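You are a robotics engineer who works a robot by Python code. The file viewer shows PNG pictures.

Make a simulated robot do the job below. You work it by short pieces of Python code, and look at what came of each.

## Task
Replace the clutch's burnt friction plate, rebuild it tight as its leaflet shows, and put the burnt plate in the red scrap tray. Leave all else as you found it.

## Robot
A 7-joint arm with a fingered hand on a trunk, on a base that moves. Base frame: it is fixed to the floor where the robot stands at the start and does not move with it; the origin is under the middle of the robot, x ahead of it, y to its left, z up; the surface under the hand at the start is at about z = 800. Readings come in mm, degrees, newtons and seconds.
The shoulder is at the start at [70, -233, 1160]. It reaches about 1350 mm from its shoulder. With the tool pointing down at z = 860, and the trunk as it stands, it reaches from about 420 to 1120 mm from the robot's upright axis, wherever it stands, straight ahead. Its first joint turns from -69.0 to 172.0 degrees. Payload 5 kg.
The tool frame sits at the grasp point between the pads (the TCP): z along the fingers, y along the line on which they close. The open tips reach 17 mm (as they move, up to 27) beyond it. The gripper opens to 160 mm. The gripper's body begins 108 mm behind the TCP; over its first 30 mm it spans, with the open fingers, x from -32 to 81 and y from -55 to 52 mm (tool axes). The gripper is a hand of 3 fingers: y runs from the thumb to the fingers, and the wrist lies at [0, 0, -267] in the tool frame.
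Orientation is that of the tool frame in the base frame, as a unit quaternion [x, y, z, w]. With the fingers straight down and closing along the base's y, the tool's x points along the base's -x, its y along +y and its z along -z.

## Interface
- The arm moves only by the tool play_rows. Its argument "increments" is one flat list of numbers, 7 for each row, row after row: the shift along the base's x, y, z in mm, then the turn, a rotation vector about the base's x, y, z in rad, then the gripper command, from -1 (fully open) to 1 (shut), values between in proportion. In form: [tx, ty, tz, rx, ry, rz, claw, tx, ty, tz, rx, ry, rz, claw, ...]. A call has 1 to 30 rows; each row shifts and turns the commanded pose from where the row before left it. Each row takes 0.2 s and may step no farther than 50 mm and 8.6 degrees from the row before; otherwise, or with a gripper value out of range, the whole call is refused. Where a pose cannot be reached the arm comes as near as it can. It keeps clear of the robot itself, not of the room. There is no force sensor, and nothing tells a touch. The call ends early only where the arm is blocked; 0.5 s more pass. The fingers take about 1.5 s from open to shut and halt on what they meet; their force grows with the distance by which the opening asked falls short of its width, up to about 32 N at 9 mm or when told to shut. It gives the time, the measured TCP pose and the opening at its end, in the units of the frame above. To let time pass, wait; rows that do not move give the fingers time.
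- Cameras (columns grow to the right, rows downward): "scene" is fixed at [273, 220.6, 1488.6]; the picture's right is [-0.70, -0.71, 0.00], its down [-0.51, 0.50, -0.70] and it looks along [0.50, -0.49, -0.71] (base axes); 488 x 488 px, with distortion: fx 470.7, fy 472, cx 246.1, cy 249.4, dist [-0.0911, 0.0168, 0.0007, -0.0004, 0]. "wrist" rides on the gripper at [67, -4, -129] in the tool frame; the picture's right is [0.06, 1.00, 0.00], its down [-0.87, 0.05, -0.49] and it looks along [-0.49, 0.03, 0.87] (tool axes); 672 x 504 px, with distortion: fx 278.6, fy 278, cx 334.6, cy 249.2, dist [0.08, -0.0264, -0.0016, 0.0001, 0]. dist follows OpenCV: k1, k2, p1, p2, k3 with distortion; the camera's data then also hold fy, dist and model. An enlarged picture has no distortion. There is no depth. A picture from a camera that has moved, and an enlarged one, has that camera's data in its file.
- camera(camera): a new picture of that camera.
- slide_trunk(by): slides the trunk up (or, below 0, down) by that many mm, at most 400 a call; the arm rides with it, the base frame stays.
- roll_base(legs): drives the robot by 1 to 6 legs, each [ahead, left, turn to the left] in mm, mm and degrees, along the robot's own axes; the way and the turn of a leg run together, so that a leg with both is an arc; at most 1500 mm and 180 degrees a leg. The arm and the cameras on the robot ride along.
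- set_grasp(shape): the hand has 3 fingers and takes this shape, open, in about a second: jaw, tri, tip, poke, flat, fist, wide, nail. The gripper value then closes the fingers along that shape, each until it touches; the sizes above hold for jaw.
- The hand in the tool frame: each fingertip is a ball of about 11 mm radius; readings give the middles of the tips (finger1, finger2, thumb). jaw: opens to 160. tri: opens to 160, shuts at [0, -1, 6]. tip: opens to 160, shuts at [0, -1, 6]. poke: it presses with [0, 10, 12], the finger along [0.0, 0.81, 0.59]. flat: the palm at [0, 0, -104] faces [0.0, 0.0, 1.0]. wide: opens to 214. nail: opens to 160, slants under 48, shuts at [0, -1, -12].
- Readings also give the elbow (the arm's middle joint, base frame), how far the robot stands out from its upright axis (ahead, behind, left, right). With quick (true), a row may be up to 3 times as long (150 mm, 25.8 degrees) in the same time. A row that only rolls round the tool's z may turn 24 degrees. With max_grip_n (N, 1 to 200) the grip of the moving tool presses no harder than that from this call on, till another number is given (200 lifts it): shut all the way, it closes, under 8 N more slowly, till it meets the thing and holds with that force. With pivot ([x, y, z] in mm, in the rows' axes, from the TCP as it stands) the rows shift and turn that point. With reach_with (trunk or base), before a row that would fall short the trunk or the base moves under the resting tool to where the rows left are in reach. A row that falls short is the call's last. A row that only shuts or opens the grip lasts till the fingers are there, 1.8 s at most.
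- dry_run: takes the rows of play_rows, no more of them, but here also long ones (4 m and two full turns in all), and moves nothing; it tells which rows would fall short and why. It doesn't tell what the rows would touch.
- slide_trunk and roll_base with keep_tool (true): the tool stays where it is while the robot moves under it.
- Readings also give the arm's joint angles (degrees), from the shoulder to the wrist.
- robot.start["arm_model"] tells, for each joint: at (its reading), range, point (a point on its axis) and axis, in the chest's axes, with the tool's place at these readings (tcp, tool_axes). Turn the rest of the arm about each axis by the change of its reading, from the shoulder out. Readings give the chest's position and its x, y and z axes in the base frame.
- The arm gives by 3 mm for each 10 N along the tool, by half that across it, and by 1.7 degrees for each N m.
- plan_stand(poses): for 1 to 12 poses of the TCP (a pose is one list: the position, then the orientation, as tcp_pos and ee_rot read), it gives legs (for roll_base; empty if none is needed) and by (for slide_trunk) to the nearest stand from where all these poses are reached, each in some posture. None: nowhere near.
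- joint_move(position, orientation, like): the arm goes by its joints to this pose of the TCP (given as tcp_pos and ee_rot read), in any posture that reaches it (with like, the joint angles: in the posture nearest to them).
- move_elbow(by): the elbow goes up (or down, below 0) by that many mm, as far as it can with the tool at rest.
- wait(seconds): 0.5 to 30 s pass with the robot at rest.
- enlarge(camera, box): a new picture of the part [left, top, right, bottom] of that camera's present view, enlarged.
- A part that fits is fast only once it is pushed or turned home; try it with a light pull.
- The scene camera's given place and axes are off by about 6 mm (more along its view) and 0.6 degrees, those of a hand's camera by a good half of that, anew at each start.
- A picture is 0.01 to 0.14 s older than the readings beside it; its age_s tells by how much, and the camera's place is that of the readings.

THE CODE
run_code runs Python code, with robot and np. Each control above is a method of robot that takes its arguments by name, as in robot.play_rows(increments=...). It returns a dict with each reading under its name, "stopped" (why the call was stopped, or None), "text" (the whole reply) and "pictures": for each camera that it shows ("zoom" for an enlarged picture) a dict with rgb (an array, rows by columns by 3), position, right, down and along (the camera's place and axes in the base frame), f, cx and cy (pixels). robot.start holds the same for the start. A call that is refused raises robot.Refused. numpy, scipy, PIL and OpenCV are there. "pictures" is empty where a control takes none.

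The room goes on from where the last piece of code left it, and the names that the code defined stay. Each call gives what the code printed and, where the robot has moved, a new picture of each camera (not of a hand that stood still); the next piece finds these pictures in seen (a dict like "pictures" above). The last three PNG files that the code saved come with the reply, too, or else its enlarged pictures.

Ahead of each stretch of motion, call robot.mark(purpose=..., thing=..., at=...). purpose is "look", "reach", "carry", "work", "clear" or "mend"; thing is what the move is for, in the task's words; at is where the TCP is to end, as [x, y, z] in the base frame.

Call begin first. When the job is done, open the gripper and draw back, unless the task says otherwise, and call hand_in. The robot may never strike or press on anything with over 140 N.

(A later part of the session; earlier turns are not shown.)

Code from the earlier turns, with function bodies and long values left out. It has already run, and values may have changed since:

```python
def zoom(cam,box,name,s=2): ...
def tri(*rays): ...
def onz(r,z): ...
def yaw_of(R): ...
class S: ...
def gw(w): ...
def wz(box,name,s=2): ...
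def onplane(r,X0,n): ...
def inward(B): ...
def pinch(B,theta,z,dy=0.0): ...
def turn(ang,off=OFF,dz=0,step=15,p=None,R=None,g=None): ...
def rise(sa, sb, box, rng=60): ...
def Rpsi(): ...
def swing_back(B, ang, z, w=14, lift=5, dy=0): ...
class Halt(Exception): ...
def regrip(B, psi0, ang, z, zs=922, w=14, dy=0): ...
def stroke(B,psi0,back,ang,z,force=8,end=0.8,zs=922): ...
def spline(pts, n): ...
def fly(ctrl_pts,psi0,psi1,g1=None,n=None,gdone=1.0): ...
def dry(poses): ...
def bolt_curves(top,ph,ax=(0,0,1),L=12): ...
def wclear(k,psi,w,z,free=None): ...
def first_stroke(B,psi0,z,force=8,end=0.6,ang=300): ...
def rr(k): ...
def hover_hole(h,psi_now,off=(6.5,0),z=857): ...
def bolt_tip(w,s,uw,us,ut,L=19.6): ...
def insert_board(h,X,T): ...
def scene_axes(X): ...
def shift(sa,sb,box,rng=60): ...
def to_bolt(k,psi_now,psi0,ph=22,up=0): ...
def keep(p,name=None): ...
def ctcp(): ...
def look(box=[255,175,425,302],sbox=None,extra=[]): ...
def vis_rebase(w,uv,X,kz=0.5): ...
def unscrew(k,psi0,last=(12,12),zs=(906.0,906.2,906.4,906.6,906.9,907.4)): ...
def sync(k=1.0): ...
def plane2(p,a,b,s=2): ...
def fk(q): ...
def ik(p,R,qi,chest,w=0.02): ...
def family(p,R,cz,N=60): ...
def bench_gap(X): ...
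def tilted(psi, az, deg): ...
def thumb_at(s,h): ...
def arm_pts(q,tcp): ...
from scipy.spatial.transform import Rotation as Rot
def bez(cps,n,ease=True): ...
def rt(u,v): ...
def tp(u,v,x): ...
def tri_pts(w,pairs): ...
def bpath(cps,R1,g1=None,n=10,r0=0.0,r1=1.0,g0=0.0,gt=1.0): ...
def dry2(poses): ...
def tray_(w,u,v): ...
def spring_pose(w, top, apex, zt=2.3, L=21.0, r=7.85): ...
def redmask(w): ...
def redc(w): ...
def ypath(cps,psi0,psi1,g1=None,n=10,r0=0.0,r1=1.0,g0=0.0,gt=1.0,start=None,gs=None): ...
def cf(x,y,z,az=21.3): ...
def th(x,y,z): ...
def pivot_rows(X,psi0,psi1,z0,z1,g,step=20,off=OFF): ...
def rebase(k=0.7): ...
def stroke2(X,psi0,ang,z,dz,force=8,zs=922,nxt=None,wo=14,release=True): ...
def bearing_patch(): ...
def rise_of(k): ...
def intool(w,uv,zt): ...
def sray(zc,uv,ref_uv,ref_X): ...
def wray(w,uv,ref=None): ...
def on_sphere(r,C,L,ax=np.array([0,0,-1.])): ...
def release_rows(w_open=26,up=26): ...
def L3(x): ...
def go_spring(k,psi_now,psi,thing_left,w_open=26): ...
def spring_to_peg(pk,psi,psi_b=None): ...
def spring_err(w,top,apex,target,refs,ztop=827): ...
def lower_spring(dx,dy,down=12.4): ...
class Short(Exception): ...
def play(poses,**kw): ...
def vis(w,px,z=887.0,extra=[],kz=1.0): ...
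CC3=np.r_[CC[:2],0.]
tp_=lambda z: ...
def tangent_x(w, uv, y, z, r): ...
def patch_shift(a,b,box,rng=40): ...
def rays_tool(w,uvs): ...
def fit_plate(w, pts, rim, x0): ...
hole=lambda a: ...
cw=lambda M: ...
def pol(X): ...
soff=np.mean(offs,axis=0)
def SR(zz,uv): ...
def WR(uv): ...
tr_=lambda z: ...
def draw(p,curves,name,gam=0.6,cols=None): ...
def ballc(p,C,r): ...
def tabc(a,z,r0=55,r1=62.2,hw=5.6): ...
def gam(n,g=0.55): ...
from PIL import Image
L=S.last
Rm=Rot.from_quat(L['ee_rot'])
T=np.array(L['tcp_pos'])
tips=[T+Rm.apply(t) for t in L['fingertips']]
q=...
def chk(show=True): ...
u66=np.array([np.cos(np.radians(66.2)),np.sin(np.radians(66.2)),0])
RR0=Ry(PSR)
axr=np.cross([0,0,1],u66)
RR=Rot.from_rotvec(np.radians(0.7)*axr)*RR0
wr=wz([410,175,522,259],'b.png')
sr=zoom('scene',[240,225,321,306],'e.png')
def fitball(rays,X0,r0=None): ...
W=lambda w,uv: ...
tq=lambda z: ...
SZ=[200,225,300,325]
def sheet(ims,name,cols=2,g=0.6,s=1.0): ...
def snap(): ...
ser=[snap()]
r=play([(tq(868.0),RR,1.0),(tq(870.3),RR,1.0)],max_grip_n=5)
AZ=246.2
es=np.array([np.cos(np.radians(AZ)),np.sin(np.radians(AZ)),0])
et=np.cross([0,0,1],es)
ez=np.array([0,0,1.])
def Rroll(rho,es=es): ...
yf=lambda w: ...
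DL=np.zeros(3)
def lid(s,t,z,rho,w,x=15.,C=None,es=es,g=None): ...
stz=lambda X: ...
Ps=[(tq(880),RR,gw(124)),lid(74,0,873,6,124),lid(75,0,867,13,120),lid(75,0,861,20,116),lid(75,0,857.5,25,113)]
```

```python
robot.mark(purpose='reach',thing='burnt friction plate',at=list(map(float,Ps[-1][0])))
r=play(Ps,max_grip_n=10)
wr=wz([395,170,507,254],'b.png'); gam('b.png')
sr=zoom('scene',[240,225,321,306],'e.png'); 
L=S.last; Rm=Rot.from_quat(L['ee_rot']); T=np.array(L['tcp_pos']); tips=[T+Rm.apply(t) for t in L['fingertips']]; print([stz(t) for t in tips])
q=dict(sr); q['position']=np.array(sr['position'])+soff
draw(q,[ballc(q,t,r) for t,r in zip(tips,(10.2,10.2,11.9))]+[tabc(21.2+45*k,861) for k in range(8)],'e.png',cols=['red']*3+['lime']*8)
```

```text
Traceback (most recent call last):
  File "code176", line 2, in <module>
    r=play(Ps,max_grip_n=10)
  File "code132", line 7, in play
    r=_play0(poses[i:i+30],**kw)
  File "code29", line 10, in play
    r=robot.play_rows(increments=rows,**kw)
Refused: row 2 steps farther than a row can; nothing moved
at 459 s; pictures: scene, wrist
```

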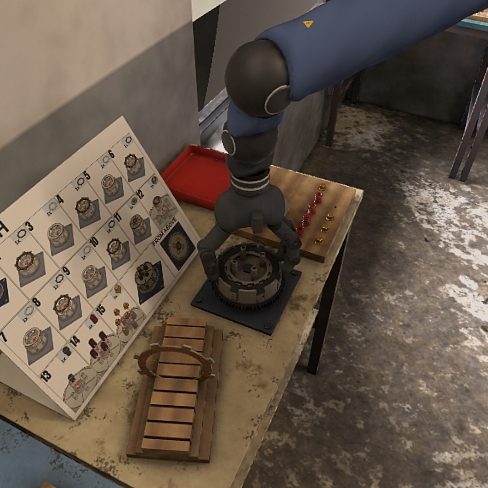

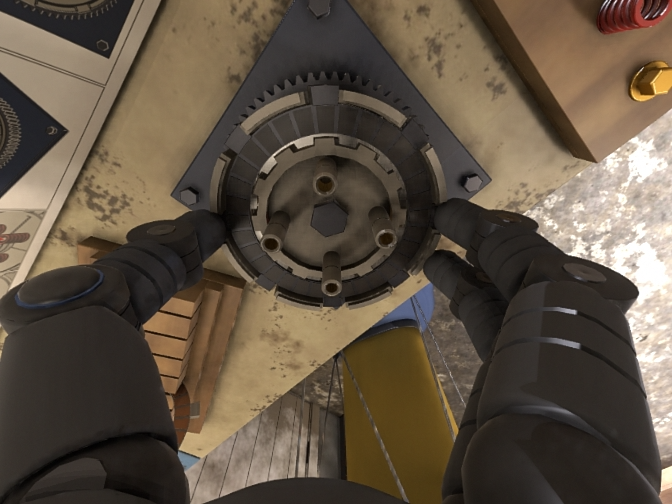

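```python
Ps=[(tq(880),RR,gw(124)),lid(74,0,874,4,124),lid(75,0,868,11,120),lid(75,0,862,18.5,116),lid(75,0,857.5,25,113)]
r=play(Ps,max_grip_n=10)
def look_lid(sbox=[240,225,321,306],wbox=[395,170,507,254]):
    global wr,sr
    wr=wz(wbox,'b.png'); gam('b.png')
    sr=zoom('scene',sbox,'e.png')
    L=S.last; Rm=Rot.from_quat(L['ee_rot']); T=np.array(L['tcp_pos']); tips=[T+Rm.apply(t) for t in L['fingertips']]; print([stz(t) for t in tips])
    q=dict(sr); q['position']=np.array(sr['position'])+soff
    draw(q,[ballc(q,t,r) for t,r in zip(tips,(10.2,10.2,11.9))]+[tabc(21.2+45*k,861) for k in range(8)],'e.png',cols=['red']*3+['lime']*8)
look_lid()
```

```text
t 461.0 tcp [655.0, -201.7, 891.0] err [-0.67 -0.22 -0.23] rot err [-0.04  0.21 -0.05] w 115.0 stop None
   tips [[15.3, 66.6, 6.6], [-15.3, 67.8, 6.8], [-0.7, -67.6, 4.1]] j [117.7, 58.3, -117.0, 127.3, -54.1, 8.3, -85.8]
[array([ 75. ,  -0.4, 856.9]), array([ 76. , -31. , 856.4]), array([-45.7, -16.1, 915.7])]
at 461 s; pictures: scene, wrist, b.png, e.png
```

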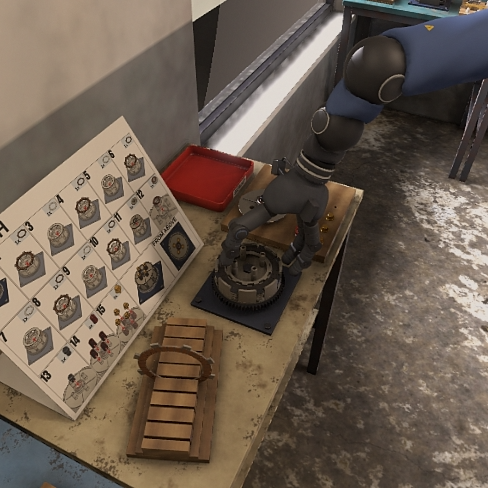

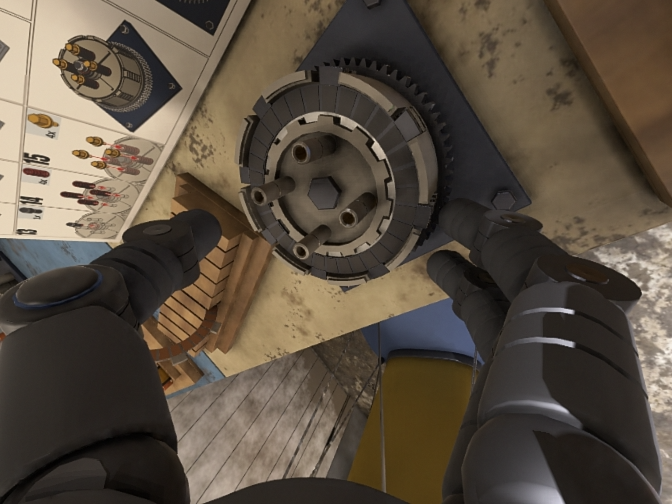

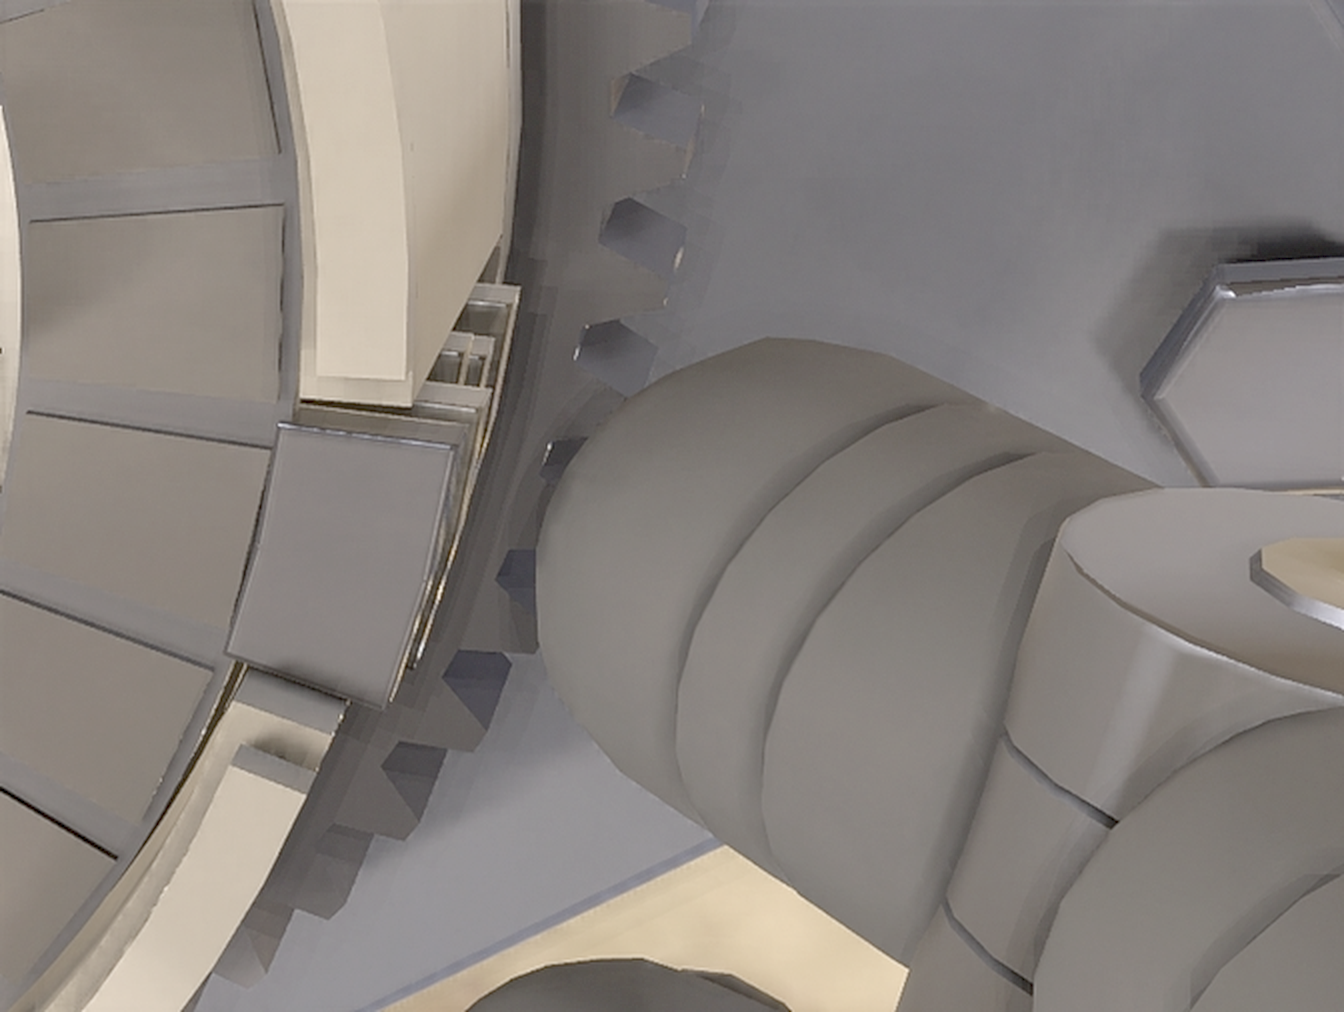

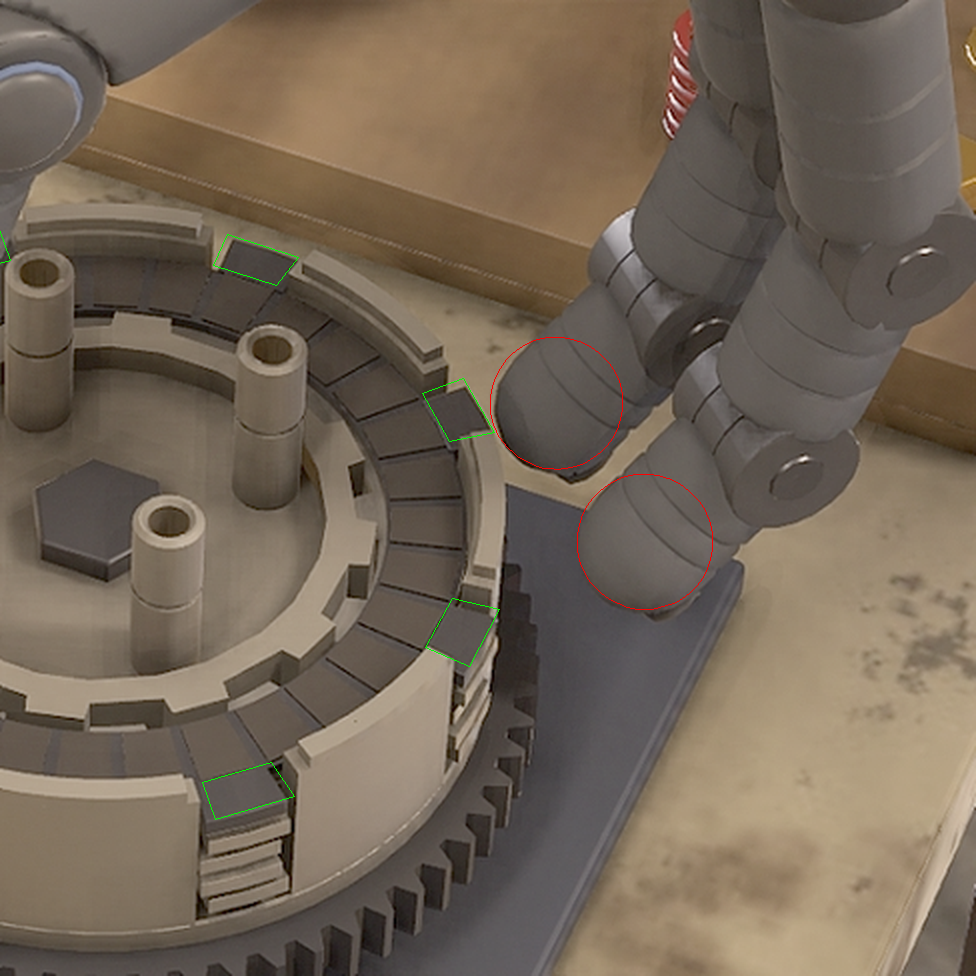

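```python
b=fitball([W(wr,p) for p in [(768,338),(660,376),(590,437),(548,505),(537,580),(552,690),(610,763)]]+[SR(sr,p) for p in [(497,395),(499,430),(515,455),(545,468),(510,365)]],[646,-260,858]); print('f1',b,stz(b[0][:3]))
t=tri(W(wr,(452,446)),SR(sr,(467,388))); print(t,stz(t[0]))
t=tri(W(wr,(280,424)),SR(sr,(426,402))); print(t,stz(t[0]))
zt=t[0][2]
for uv,z in (((388,706),zt),((452,446),zt),((413,405),zt+3.3),((347,702),zt+3.3),((407,378),zt+5.3),((306,793),zt+5.3)): print(stz(onz(W(wr,uv),z)))
```

```text
f1 (array([ 645.89, -260.83,  856.08,   10.19]), array([ 0.6 ,  0.61,  0.52,  0.5 ,  0.19,  0.36,  0.19, -0.98, -0.62, -0.24, -0.34, -0.78])) [ 75.1   0.  856.1]
(array([ 655.74, -249.79,  860.64]), [0.78, 0.78]) [ 61.    4.6 860.6]
(array([ 658.14, -243.02,  860.74]), [0.84, 0.84]) [ 53.9   4.  860.7]
[ 60.3  -7.4 860.7]
[ 60.3   4.9 860.7]
[ 58.7   7.4 864. ]
[ 58.8  -6.3 864. ]
[ 58.3   9.2 866. ]
[ 58.1 -10.  866. ]
at 461 s; pictures: none, as the robot has not moved
```

```python
Ps=[lid(72,0,856.2,25,113),lid(69,0,856.2,25,113),lid(66.5,0,856.2,25,113),lid(65,0,856.2,25,113)]
robot.mark(purpose='work',thing='burnt friction plate',at=list(map(float,Ps[-1][0])))
r=play(Ps,max_grip_n=10)
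look_lid()
```

```text
t 462.0 tcp [658.6, -194.1, 889.7] err [-1.1  -1.77 -0.23] rot err [-0.25  0.4  -0.12] w 113.3 stop None
   tips [[14.7, 70.5, 6.1], [-14.9, 66.9, 5.8], [-0.7, -67.6, 4.1]] j [117.3, 57.3, -116.7, 126.9, -54.1, 8.1, -85.0]
[array([ 70.5,  -0.9, 854.7]), array([ 67.3, -30.5, 856.6]), array([-54.2, -15.8, 914.1])]
at 464 s; pictures: scene, wrist, b.png, e.png
```

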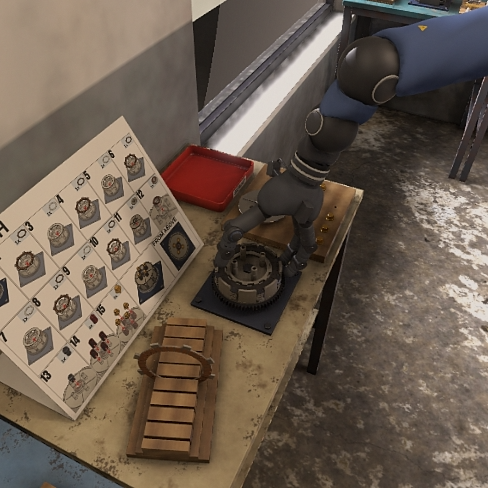

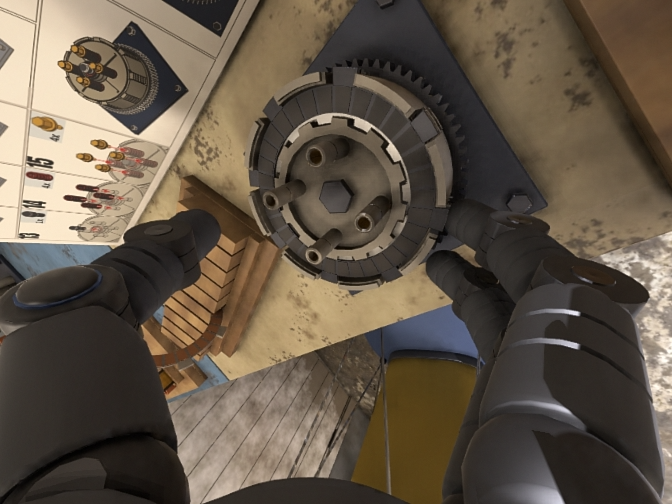

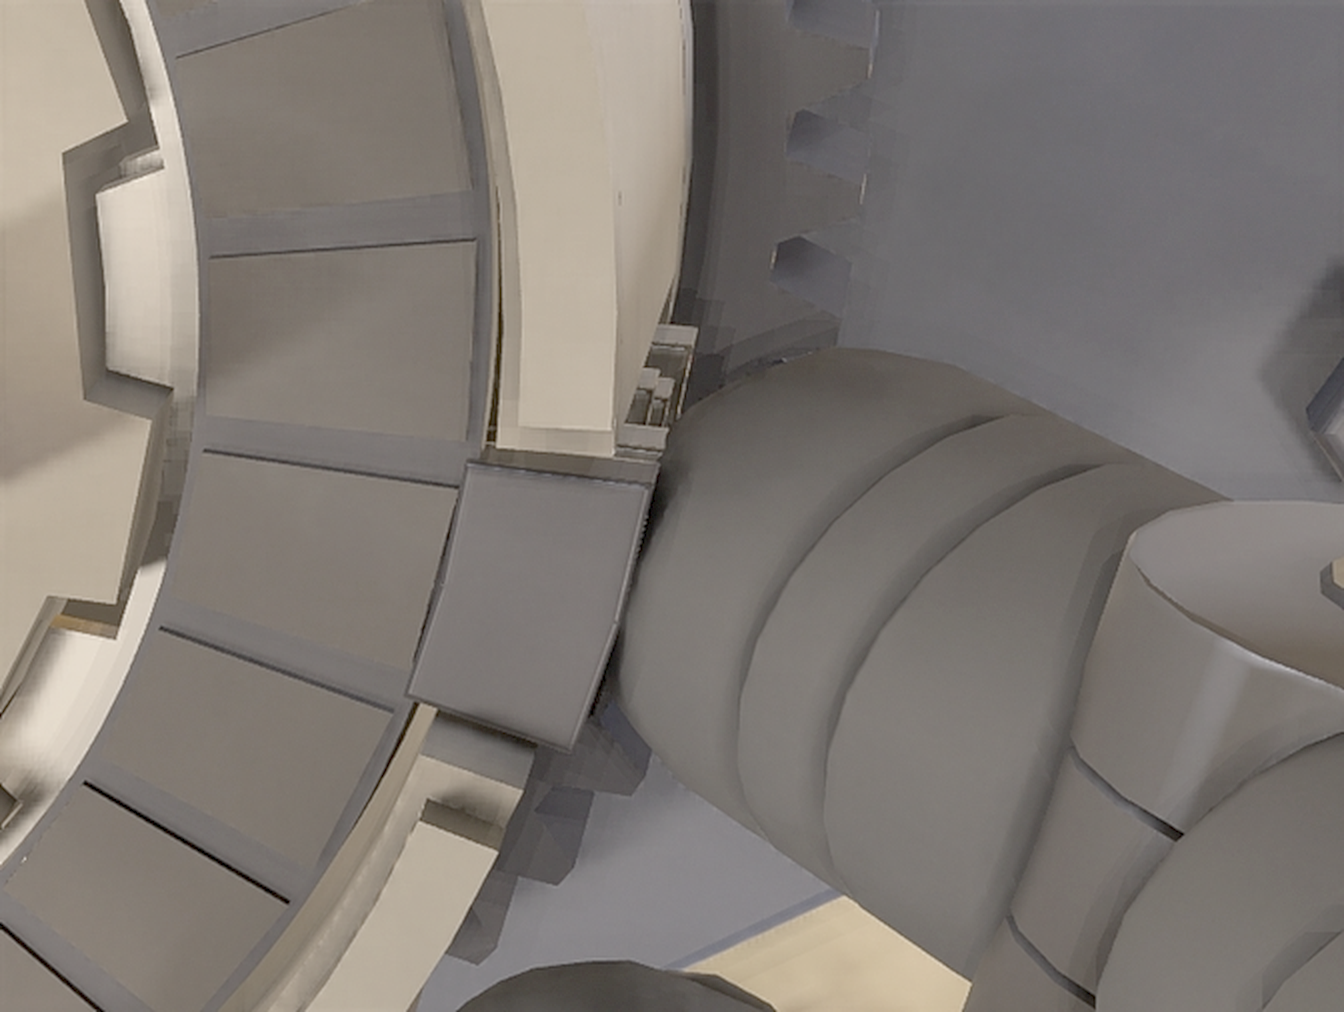

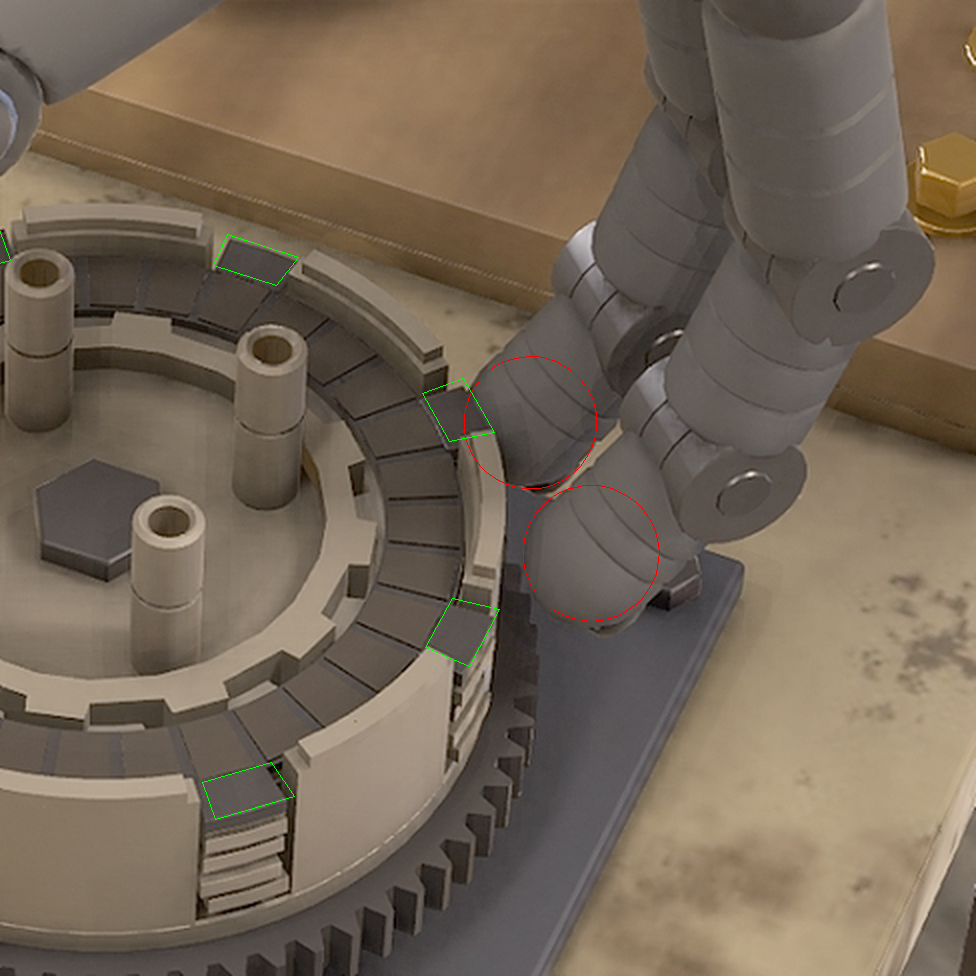

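```python
robot.mark(purpose='work',thing='burnt friction plate',at=list(map(float,lid(65,0,862.2,25,113)[0])))
def snap2(): return (robot.enlarge(camera='scene',box=[235,235,305,305])['pictures']['zoom'],robot.enlarge(camera='wrist',box=[405,185,489,248])['pictures']['zoom'])
ser=[snap2()]
for z in (859.2,862.2):
    r=play([lid(65,0,z-1.5,25,113),lid(65,0,z,25,113)],max_grip_n=10); ser.append(snap2())
sheet([s[0]['rgb'] for s in ser],'a.png',cols=3,s=1.3); sheet([s[1]['rgb'] for s in ser],'b.png',cols=2,s=1.1)
```

```text
t 464.7 tcp [659.1, -195.3, 892.1] err [-0.6  -2.97 -0.83] rot err [-0.28  0.29 -0.14] w 113.3 stop None
   tips [[14.7, 70.5, 6.1], [-14.9, 66.9, 5.8], [-0.7, -67.6, 4.1]] j [117.4, 57.1, -116.5, 126.8, -54.2, 8.2, -84.9]
t 466.0 tcp [659.0, -195.6, 897.4] err [-0.7  -3.27  1.47] rot err [-0.37  0.4  -0.01] w 113.4 stop None
   tips [[14.7, 70.5, 6.1], [-14.9, 66.9, 5.8], [-0.7, -67.6, 4.1]] j [117.7, 57.1, -116.3, 126.8, -54.6, 8.6, -84.7]
at 466 s; pictures: scene, wrist, a.png, b.png
```

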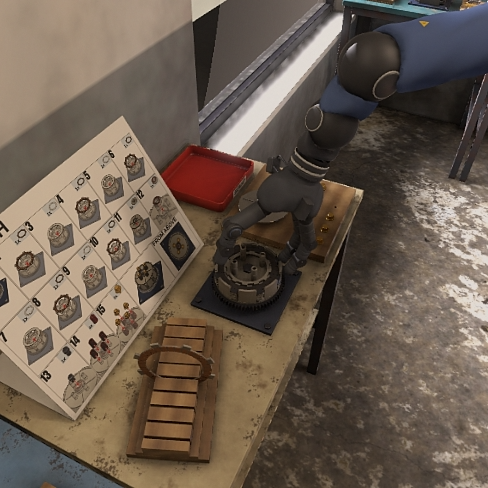

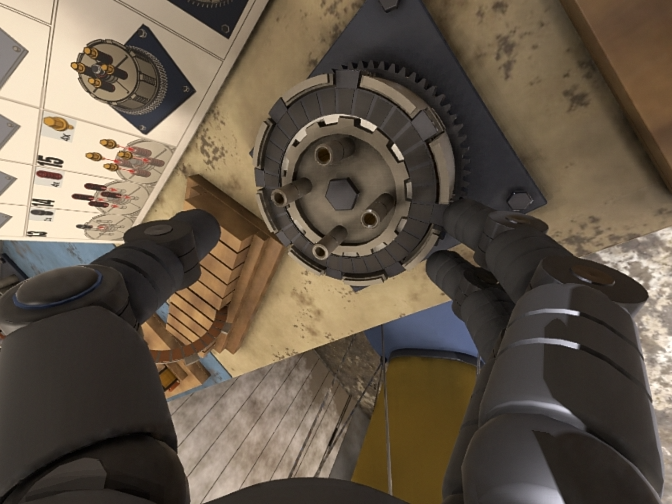

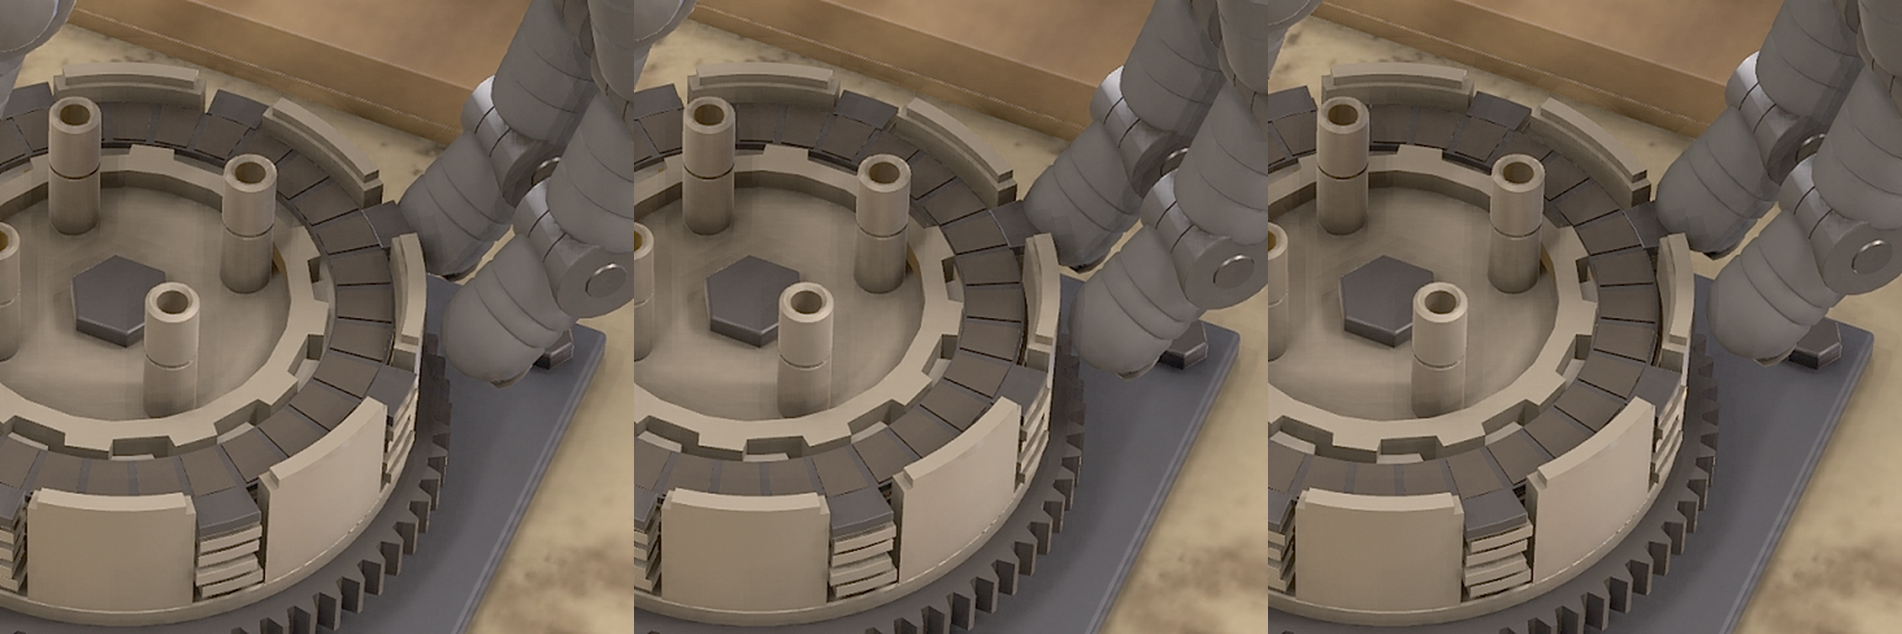

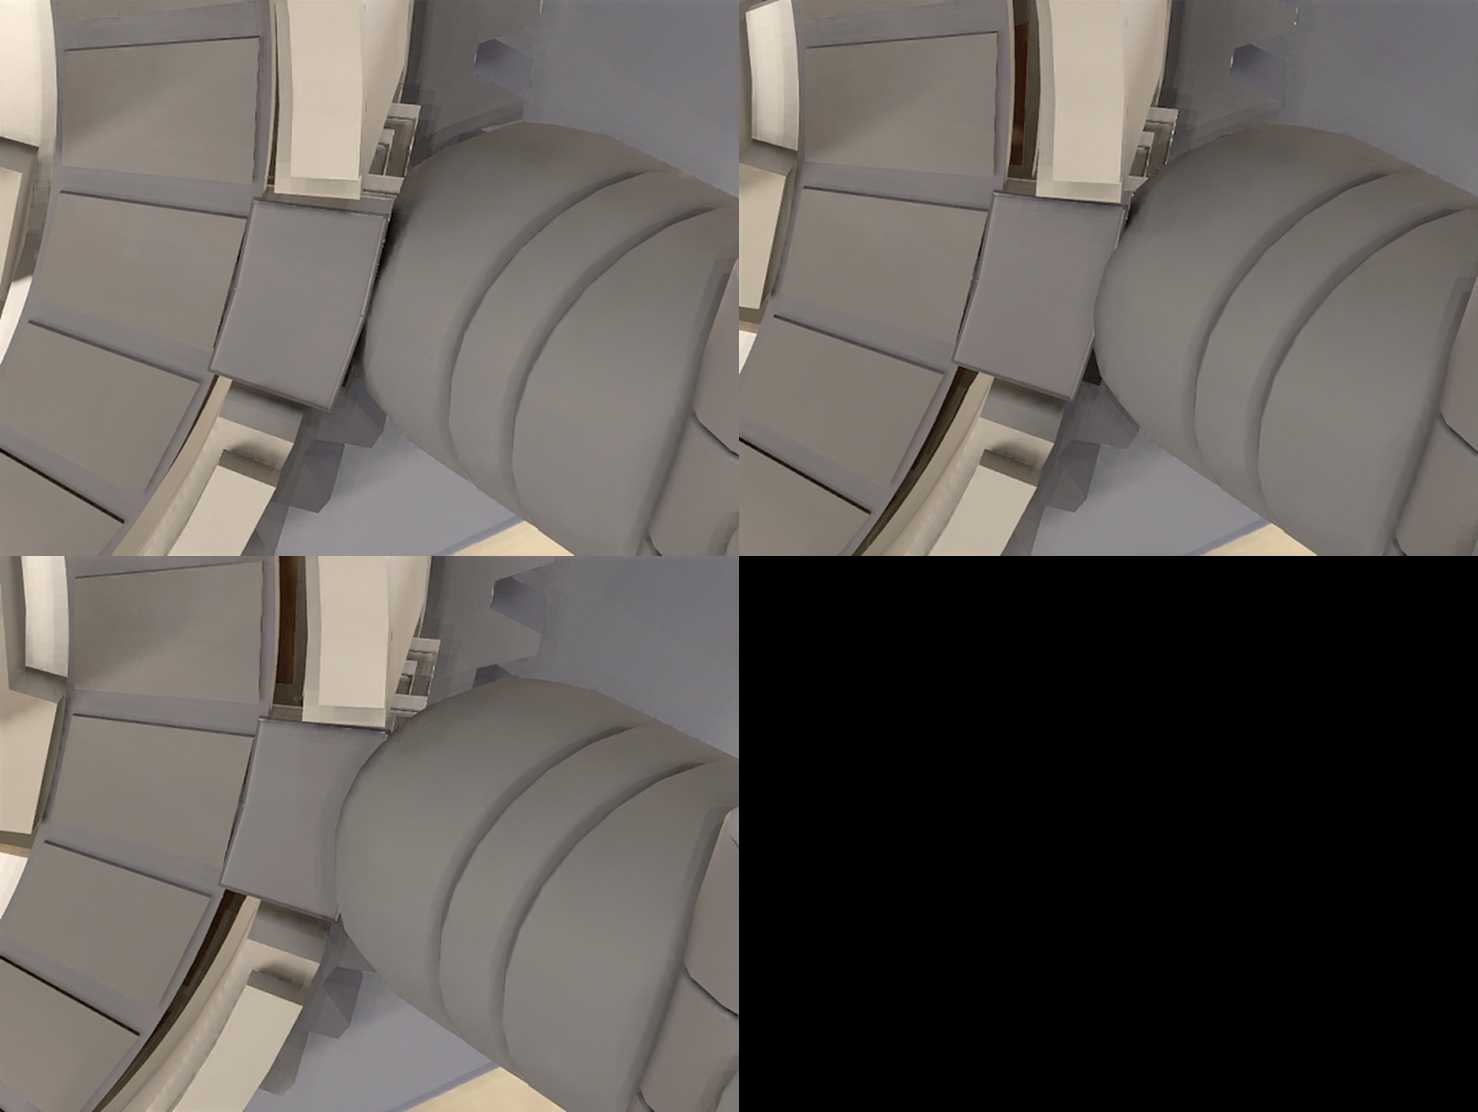

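```python
def Rpin(rho): return Rot.from_rotvec(-np.radians(rho)*axr)*RR0
ytb=lambda w: -(11.5+0.5*w)
def nom(P,R,w): return stz(P+R.apply([0,ytb(w),5.])),stz(P+R.apply([15,yf(w),6.]))
print('ref',nom(tr_(865.2)+1.6*u66,RR,130),' measured thumb (-78.4,z859.35) f1 (75.3,z858.4), tab 858.6..861.6')
def pin(sth,zth,rho,w,tth=0.,g=None):
    R=Rpin(rho); X=CC3+sth*es+tth*et+zth*ez
    return (X-R.apply([0,ytb(w),5.]),R,gw(w) if g is None else g)
for p,w in ((pin(-76,862.4,1.7,130),130),(pin(-68.5,862.4,1.7,114),114),(pin(-68,862.4,-3,112),112),(pin(-68,862.4,-7,108),108)): print(np.round(p[0],1),nom(p[0],p[1],w))
```

```text
ref (array([-78.4,   0.6, 859.3]), array([ 74.2,  -0.6, 860.1]))  measured thumb (-78.4,z859.35) f1 (75.3,z858.4), tab 858.6..861.6
[ 668.7 -189.   865.1] (array([-76. ,  -0. , 862.4]), array([ 76.5,  -1.2, 856.9]))
[ 669.6 -188.9  865.4] (array([-68.5,  -0. , 862.4]), array([ 68.2,   0.5, 857.3]))
[ 670.1 -188.1  870.9] (array([-68. ,  -0. , 862.4]), array([ 66.6,   0.7, 868.5]))
[ 671.4 -185.7  875.3] (array([-68. ,  -0. , 862.4]), array([ 62. ,   1.1, 877.4]))
at 466 s; pictures: none, as the robot has not moved
```

```python
Ps=[lid(74,0,864,22,117),lid(75,0,863,15,124),lid(76,0,861,8.5,130),pin(-77,870,4,131,tth=-3),pin(-76,862.4,1.7,130),pin(-73,862.4,1.7,124),pin(-70.5,862.4,1.7,118),pin(-68.5,862.4,1.7,114)]
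robot.mark(purpose='mend',thing='burnt friction plate',at=list(map(float,Ps[-1][0])))
r=play(Ps,max_grip_n=8)
chk()
```

```text
t 469.8 tcp [669.0, -189.4, 868.2] err [-0.65 -0.48  2.82] rot err [ 0.29 -0.4  -0.12] w 115.6 stop None
   tips [[15.1, 69.3, 6.5], [-14.4, 66.0, 7.1], [-0.5, -69.1, 4.6]] j [118.4, 39.7, -119.4, 119.6, -68.5, 12.8, -72.7]
[[ 647.6 -256.7  859.1]
 [ 623.7 -239.1  858.6]
 [ 703.2 -129.2  866.2]] [array([ 70.7, 246.1]), array([ 70.5, 221.8]), array([68.4, 66.8])]
at 471 s; pictures: scene, wrist, s.png, a.png, b.png
```

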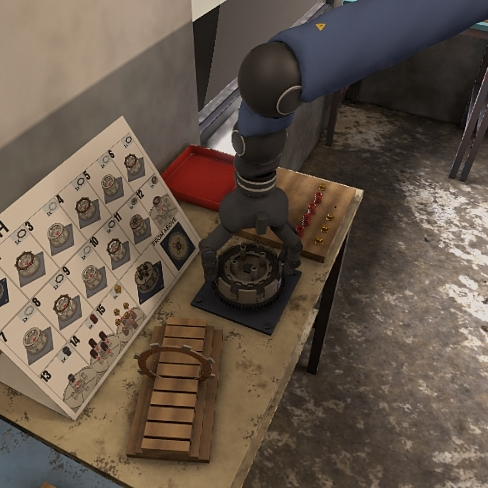

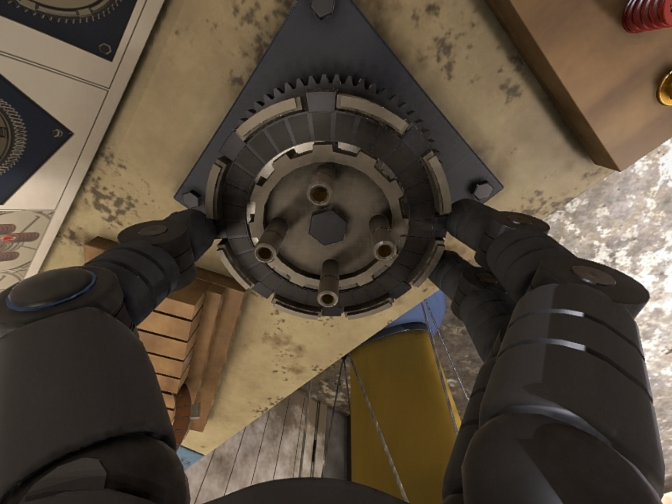

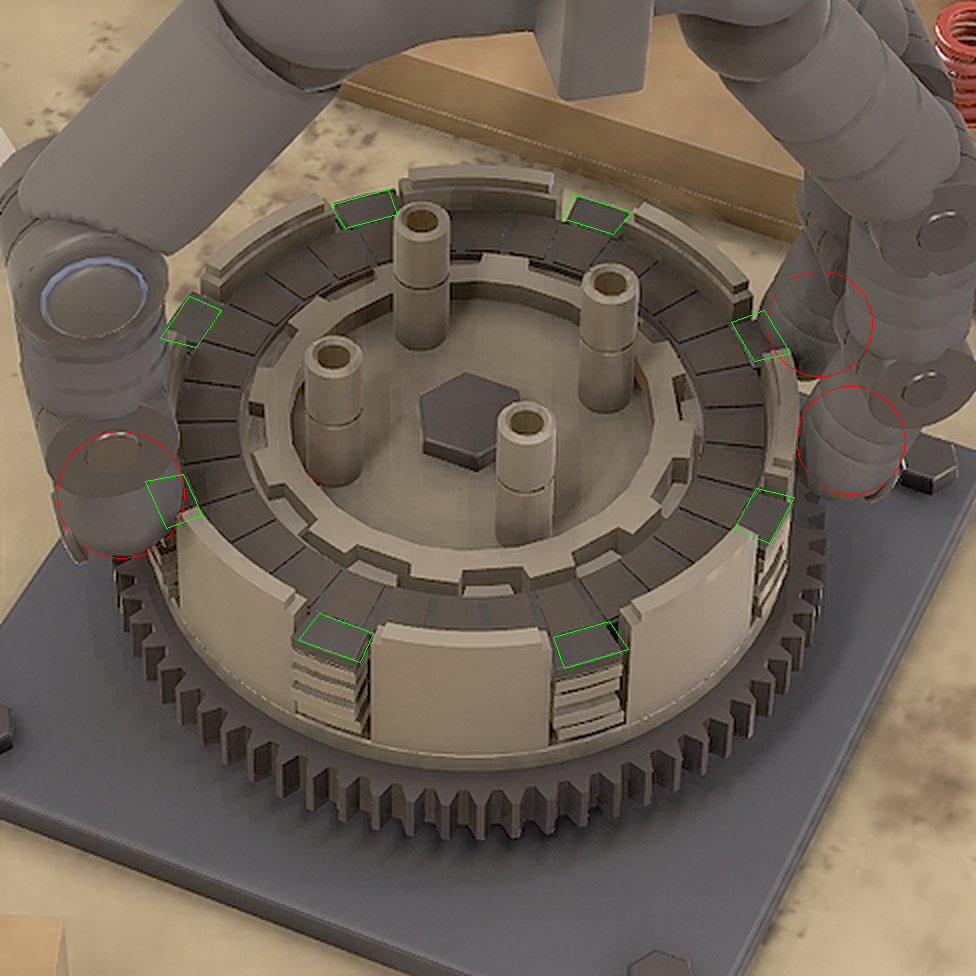

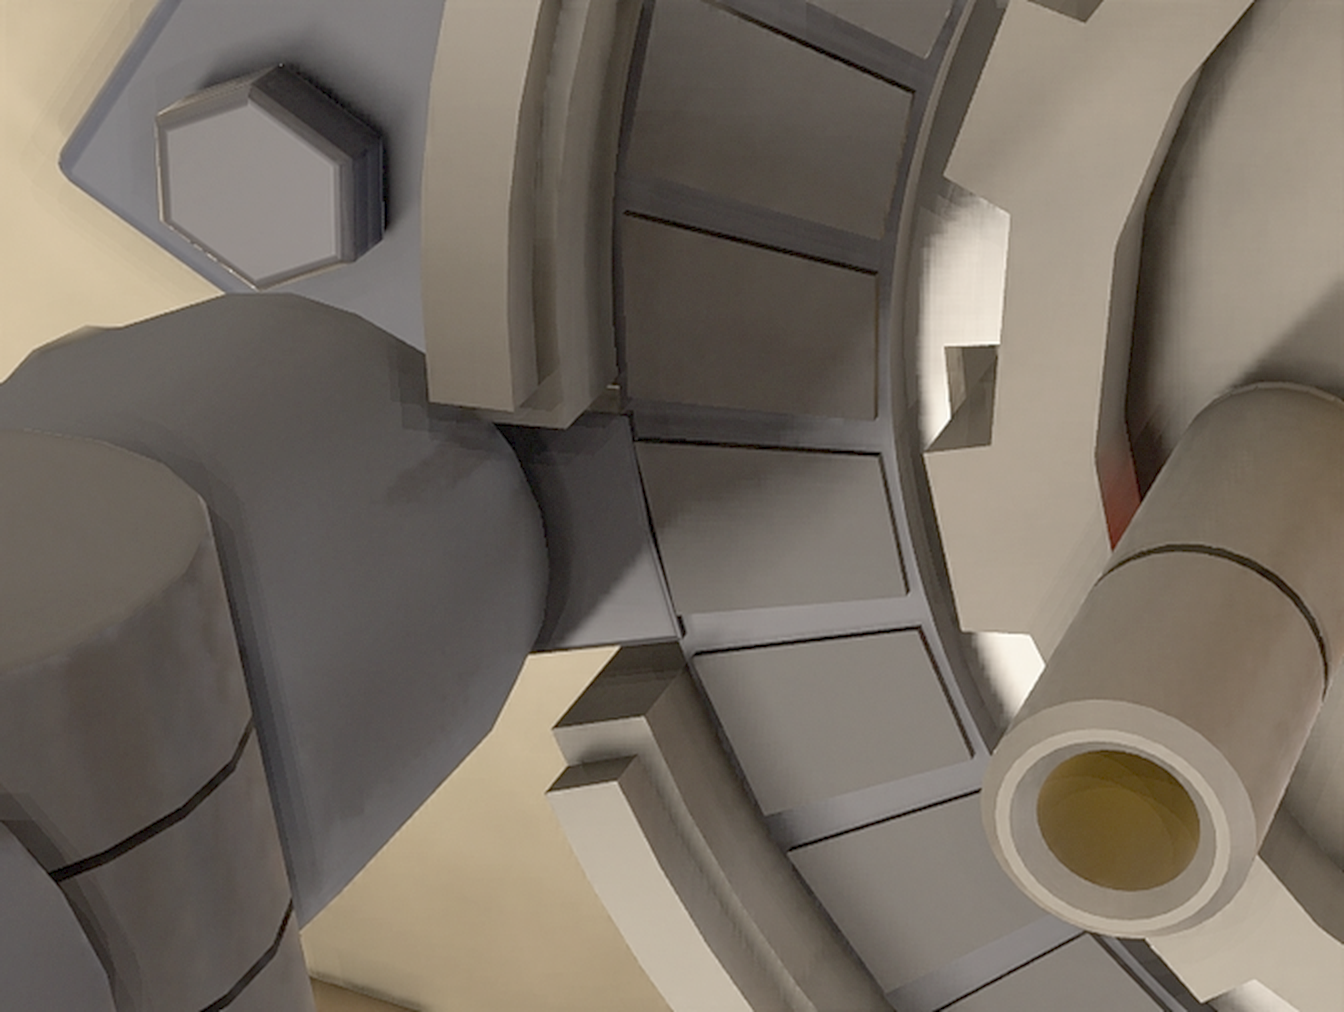

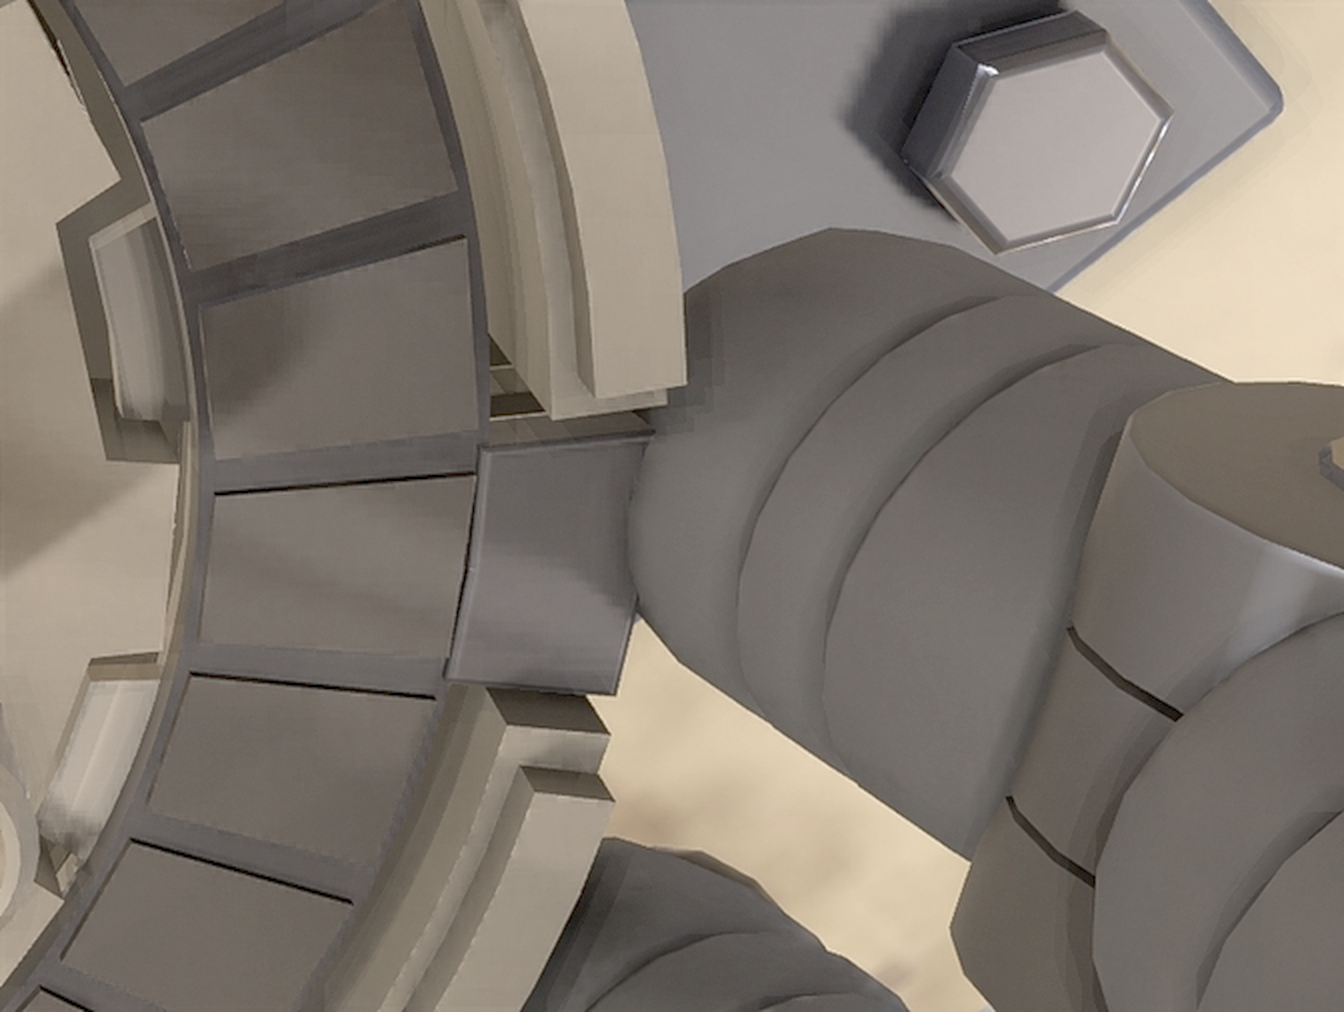

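```python
R1=Rpin(-1.0)
robot.mark(purpose='mend',thing='burnt friction plate',at=list(map(float,tq(863.3))))
r=play([(tq(866),Rpin(0.5),gw(124)),(tq(863.3),R1,gw(128)),(tq(863.3),R1,gw(124)),(tq(863.3),R1,gw(121)),(tq(863.3),R1,gw(118)),(tq(863.3),R1,gw(115))],max_grip_n=8)
ser=[snap()]
robot.mark(purpose='work',thing='burnt friction plate',at=list(map(float,tq(867.3))))
r=play([(tq(865.3),R1,gw(115)),(tq(867.3),R1,gw(115))],max_grip_n=8)
ser.append(snap())
sheet([s[0]['rgb'] for s in ser],'a.png',s=1.7); sheet([x['rgb'] for s in ser for x in s[1:]],'b.png',s=1.1)
```

```text
t 473.3 tcp [670.3, -186.7, 868.0] err [0.2  0.51 4.7 ] rot err [ 0.28 -0.11  0.35] w 112.1 stop None
   tips [[14.4, 67.2, 6.5], [-14.4, 66.0, 7.1], [0.2, -65.7, 5.3]] j [118.4, 37.4, -119.7, 118.3, -70.3, 14.1, -72.8]
t 474.6 tcp [670.2, -186.9, 868.0] err [0.1  0.31 0.7 ] rot err [-0.13  0.12  0.24] w 114.6 stop None
   tips [[15.8, 69.0, 6.2], [-14.4, 66.5, 5.6], [0.2, -70.7, 5.4]] j [118.5, 37.2, -119.7, 118.3, -70.6, 14.3, -72.6]
at 475 s; pictures: scene, wrist, a.png, b.png
```

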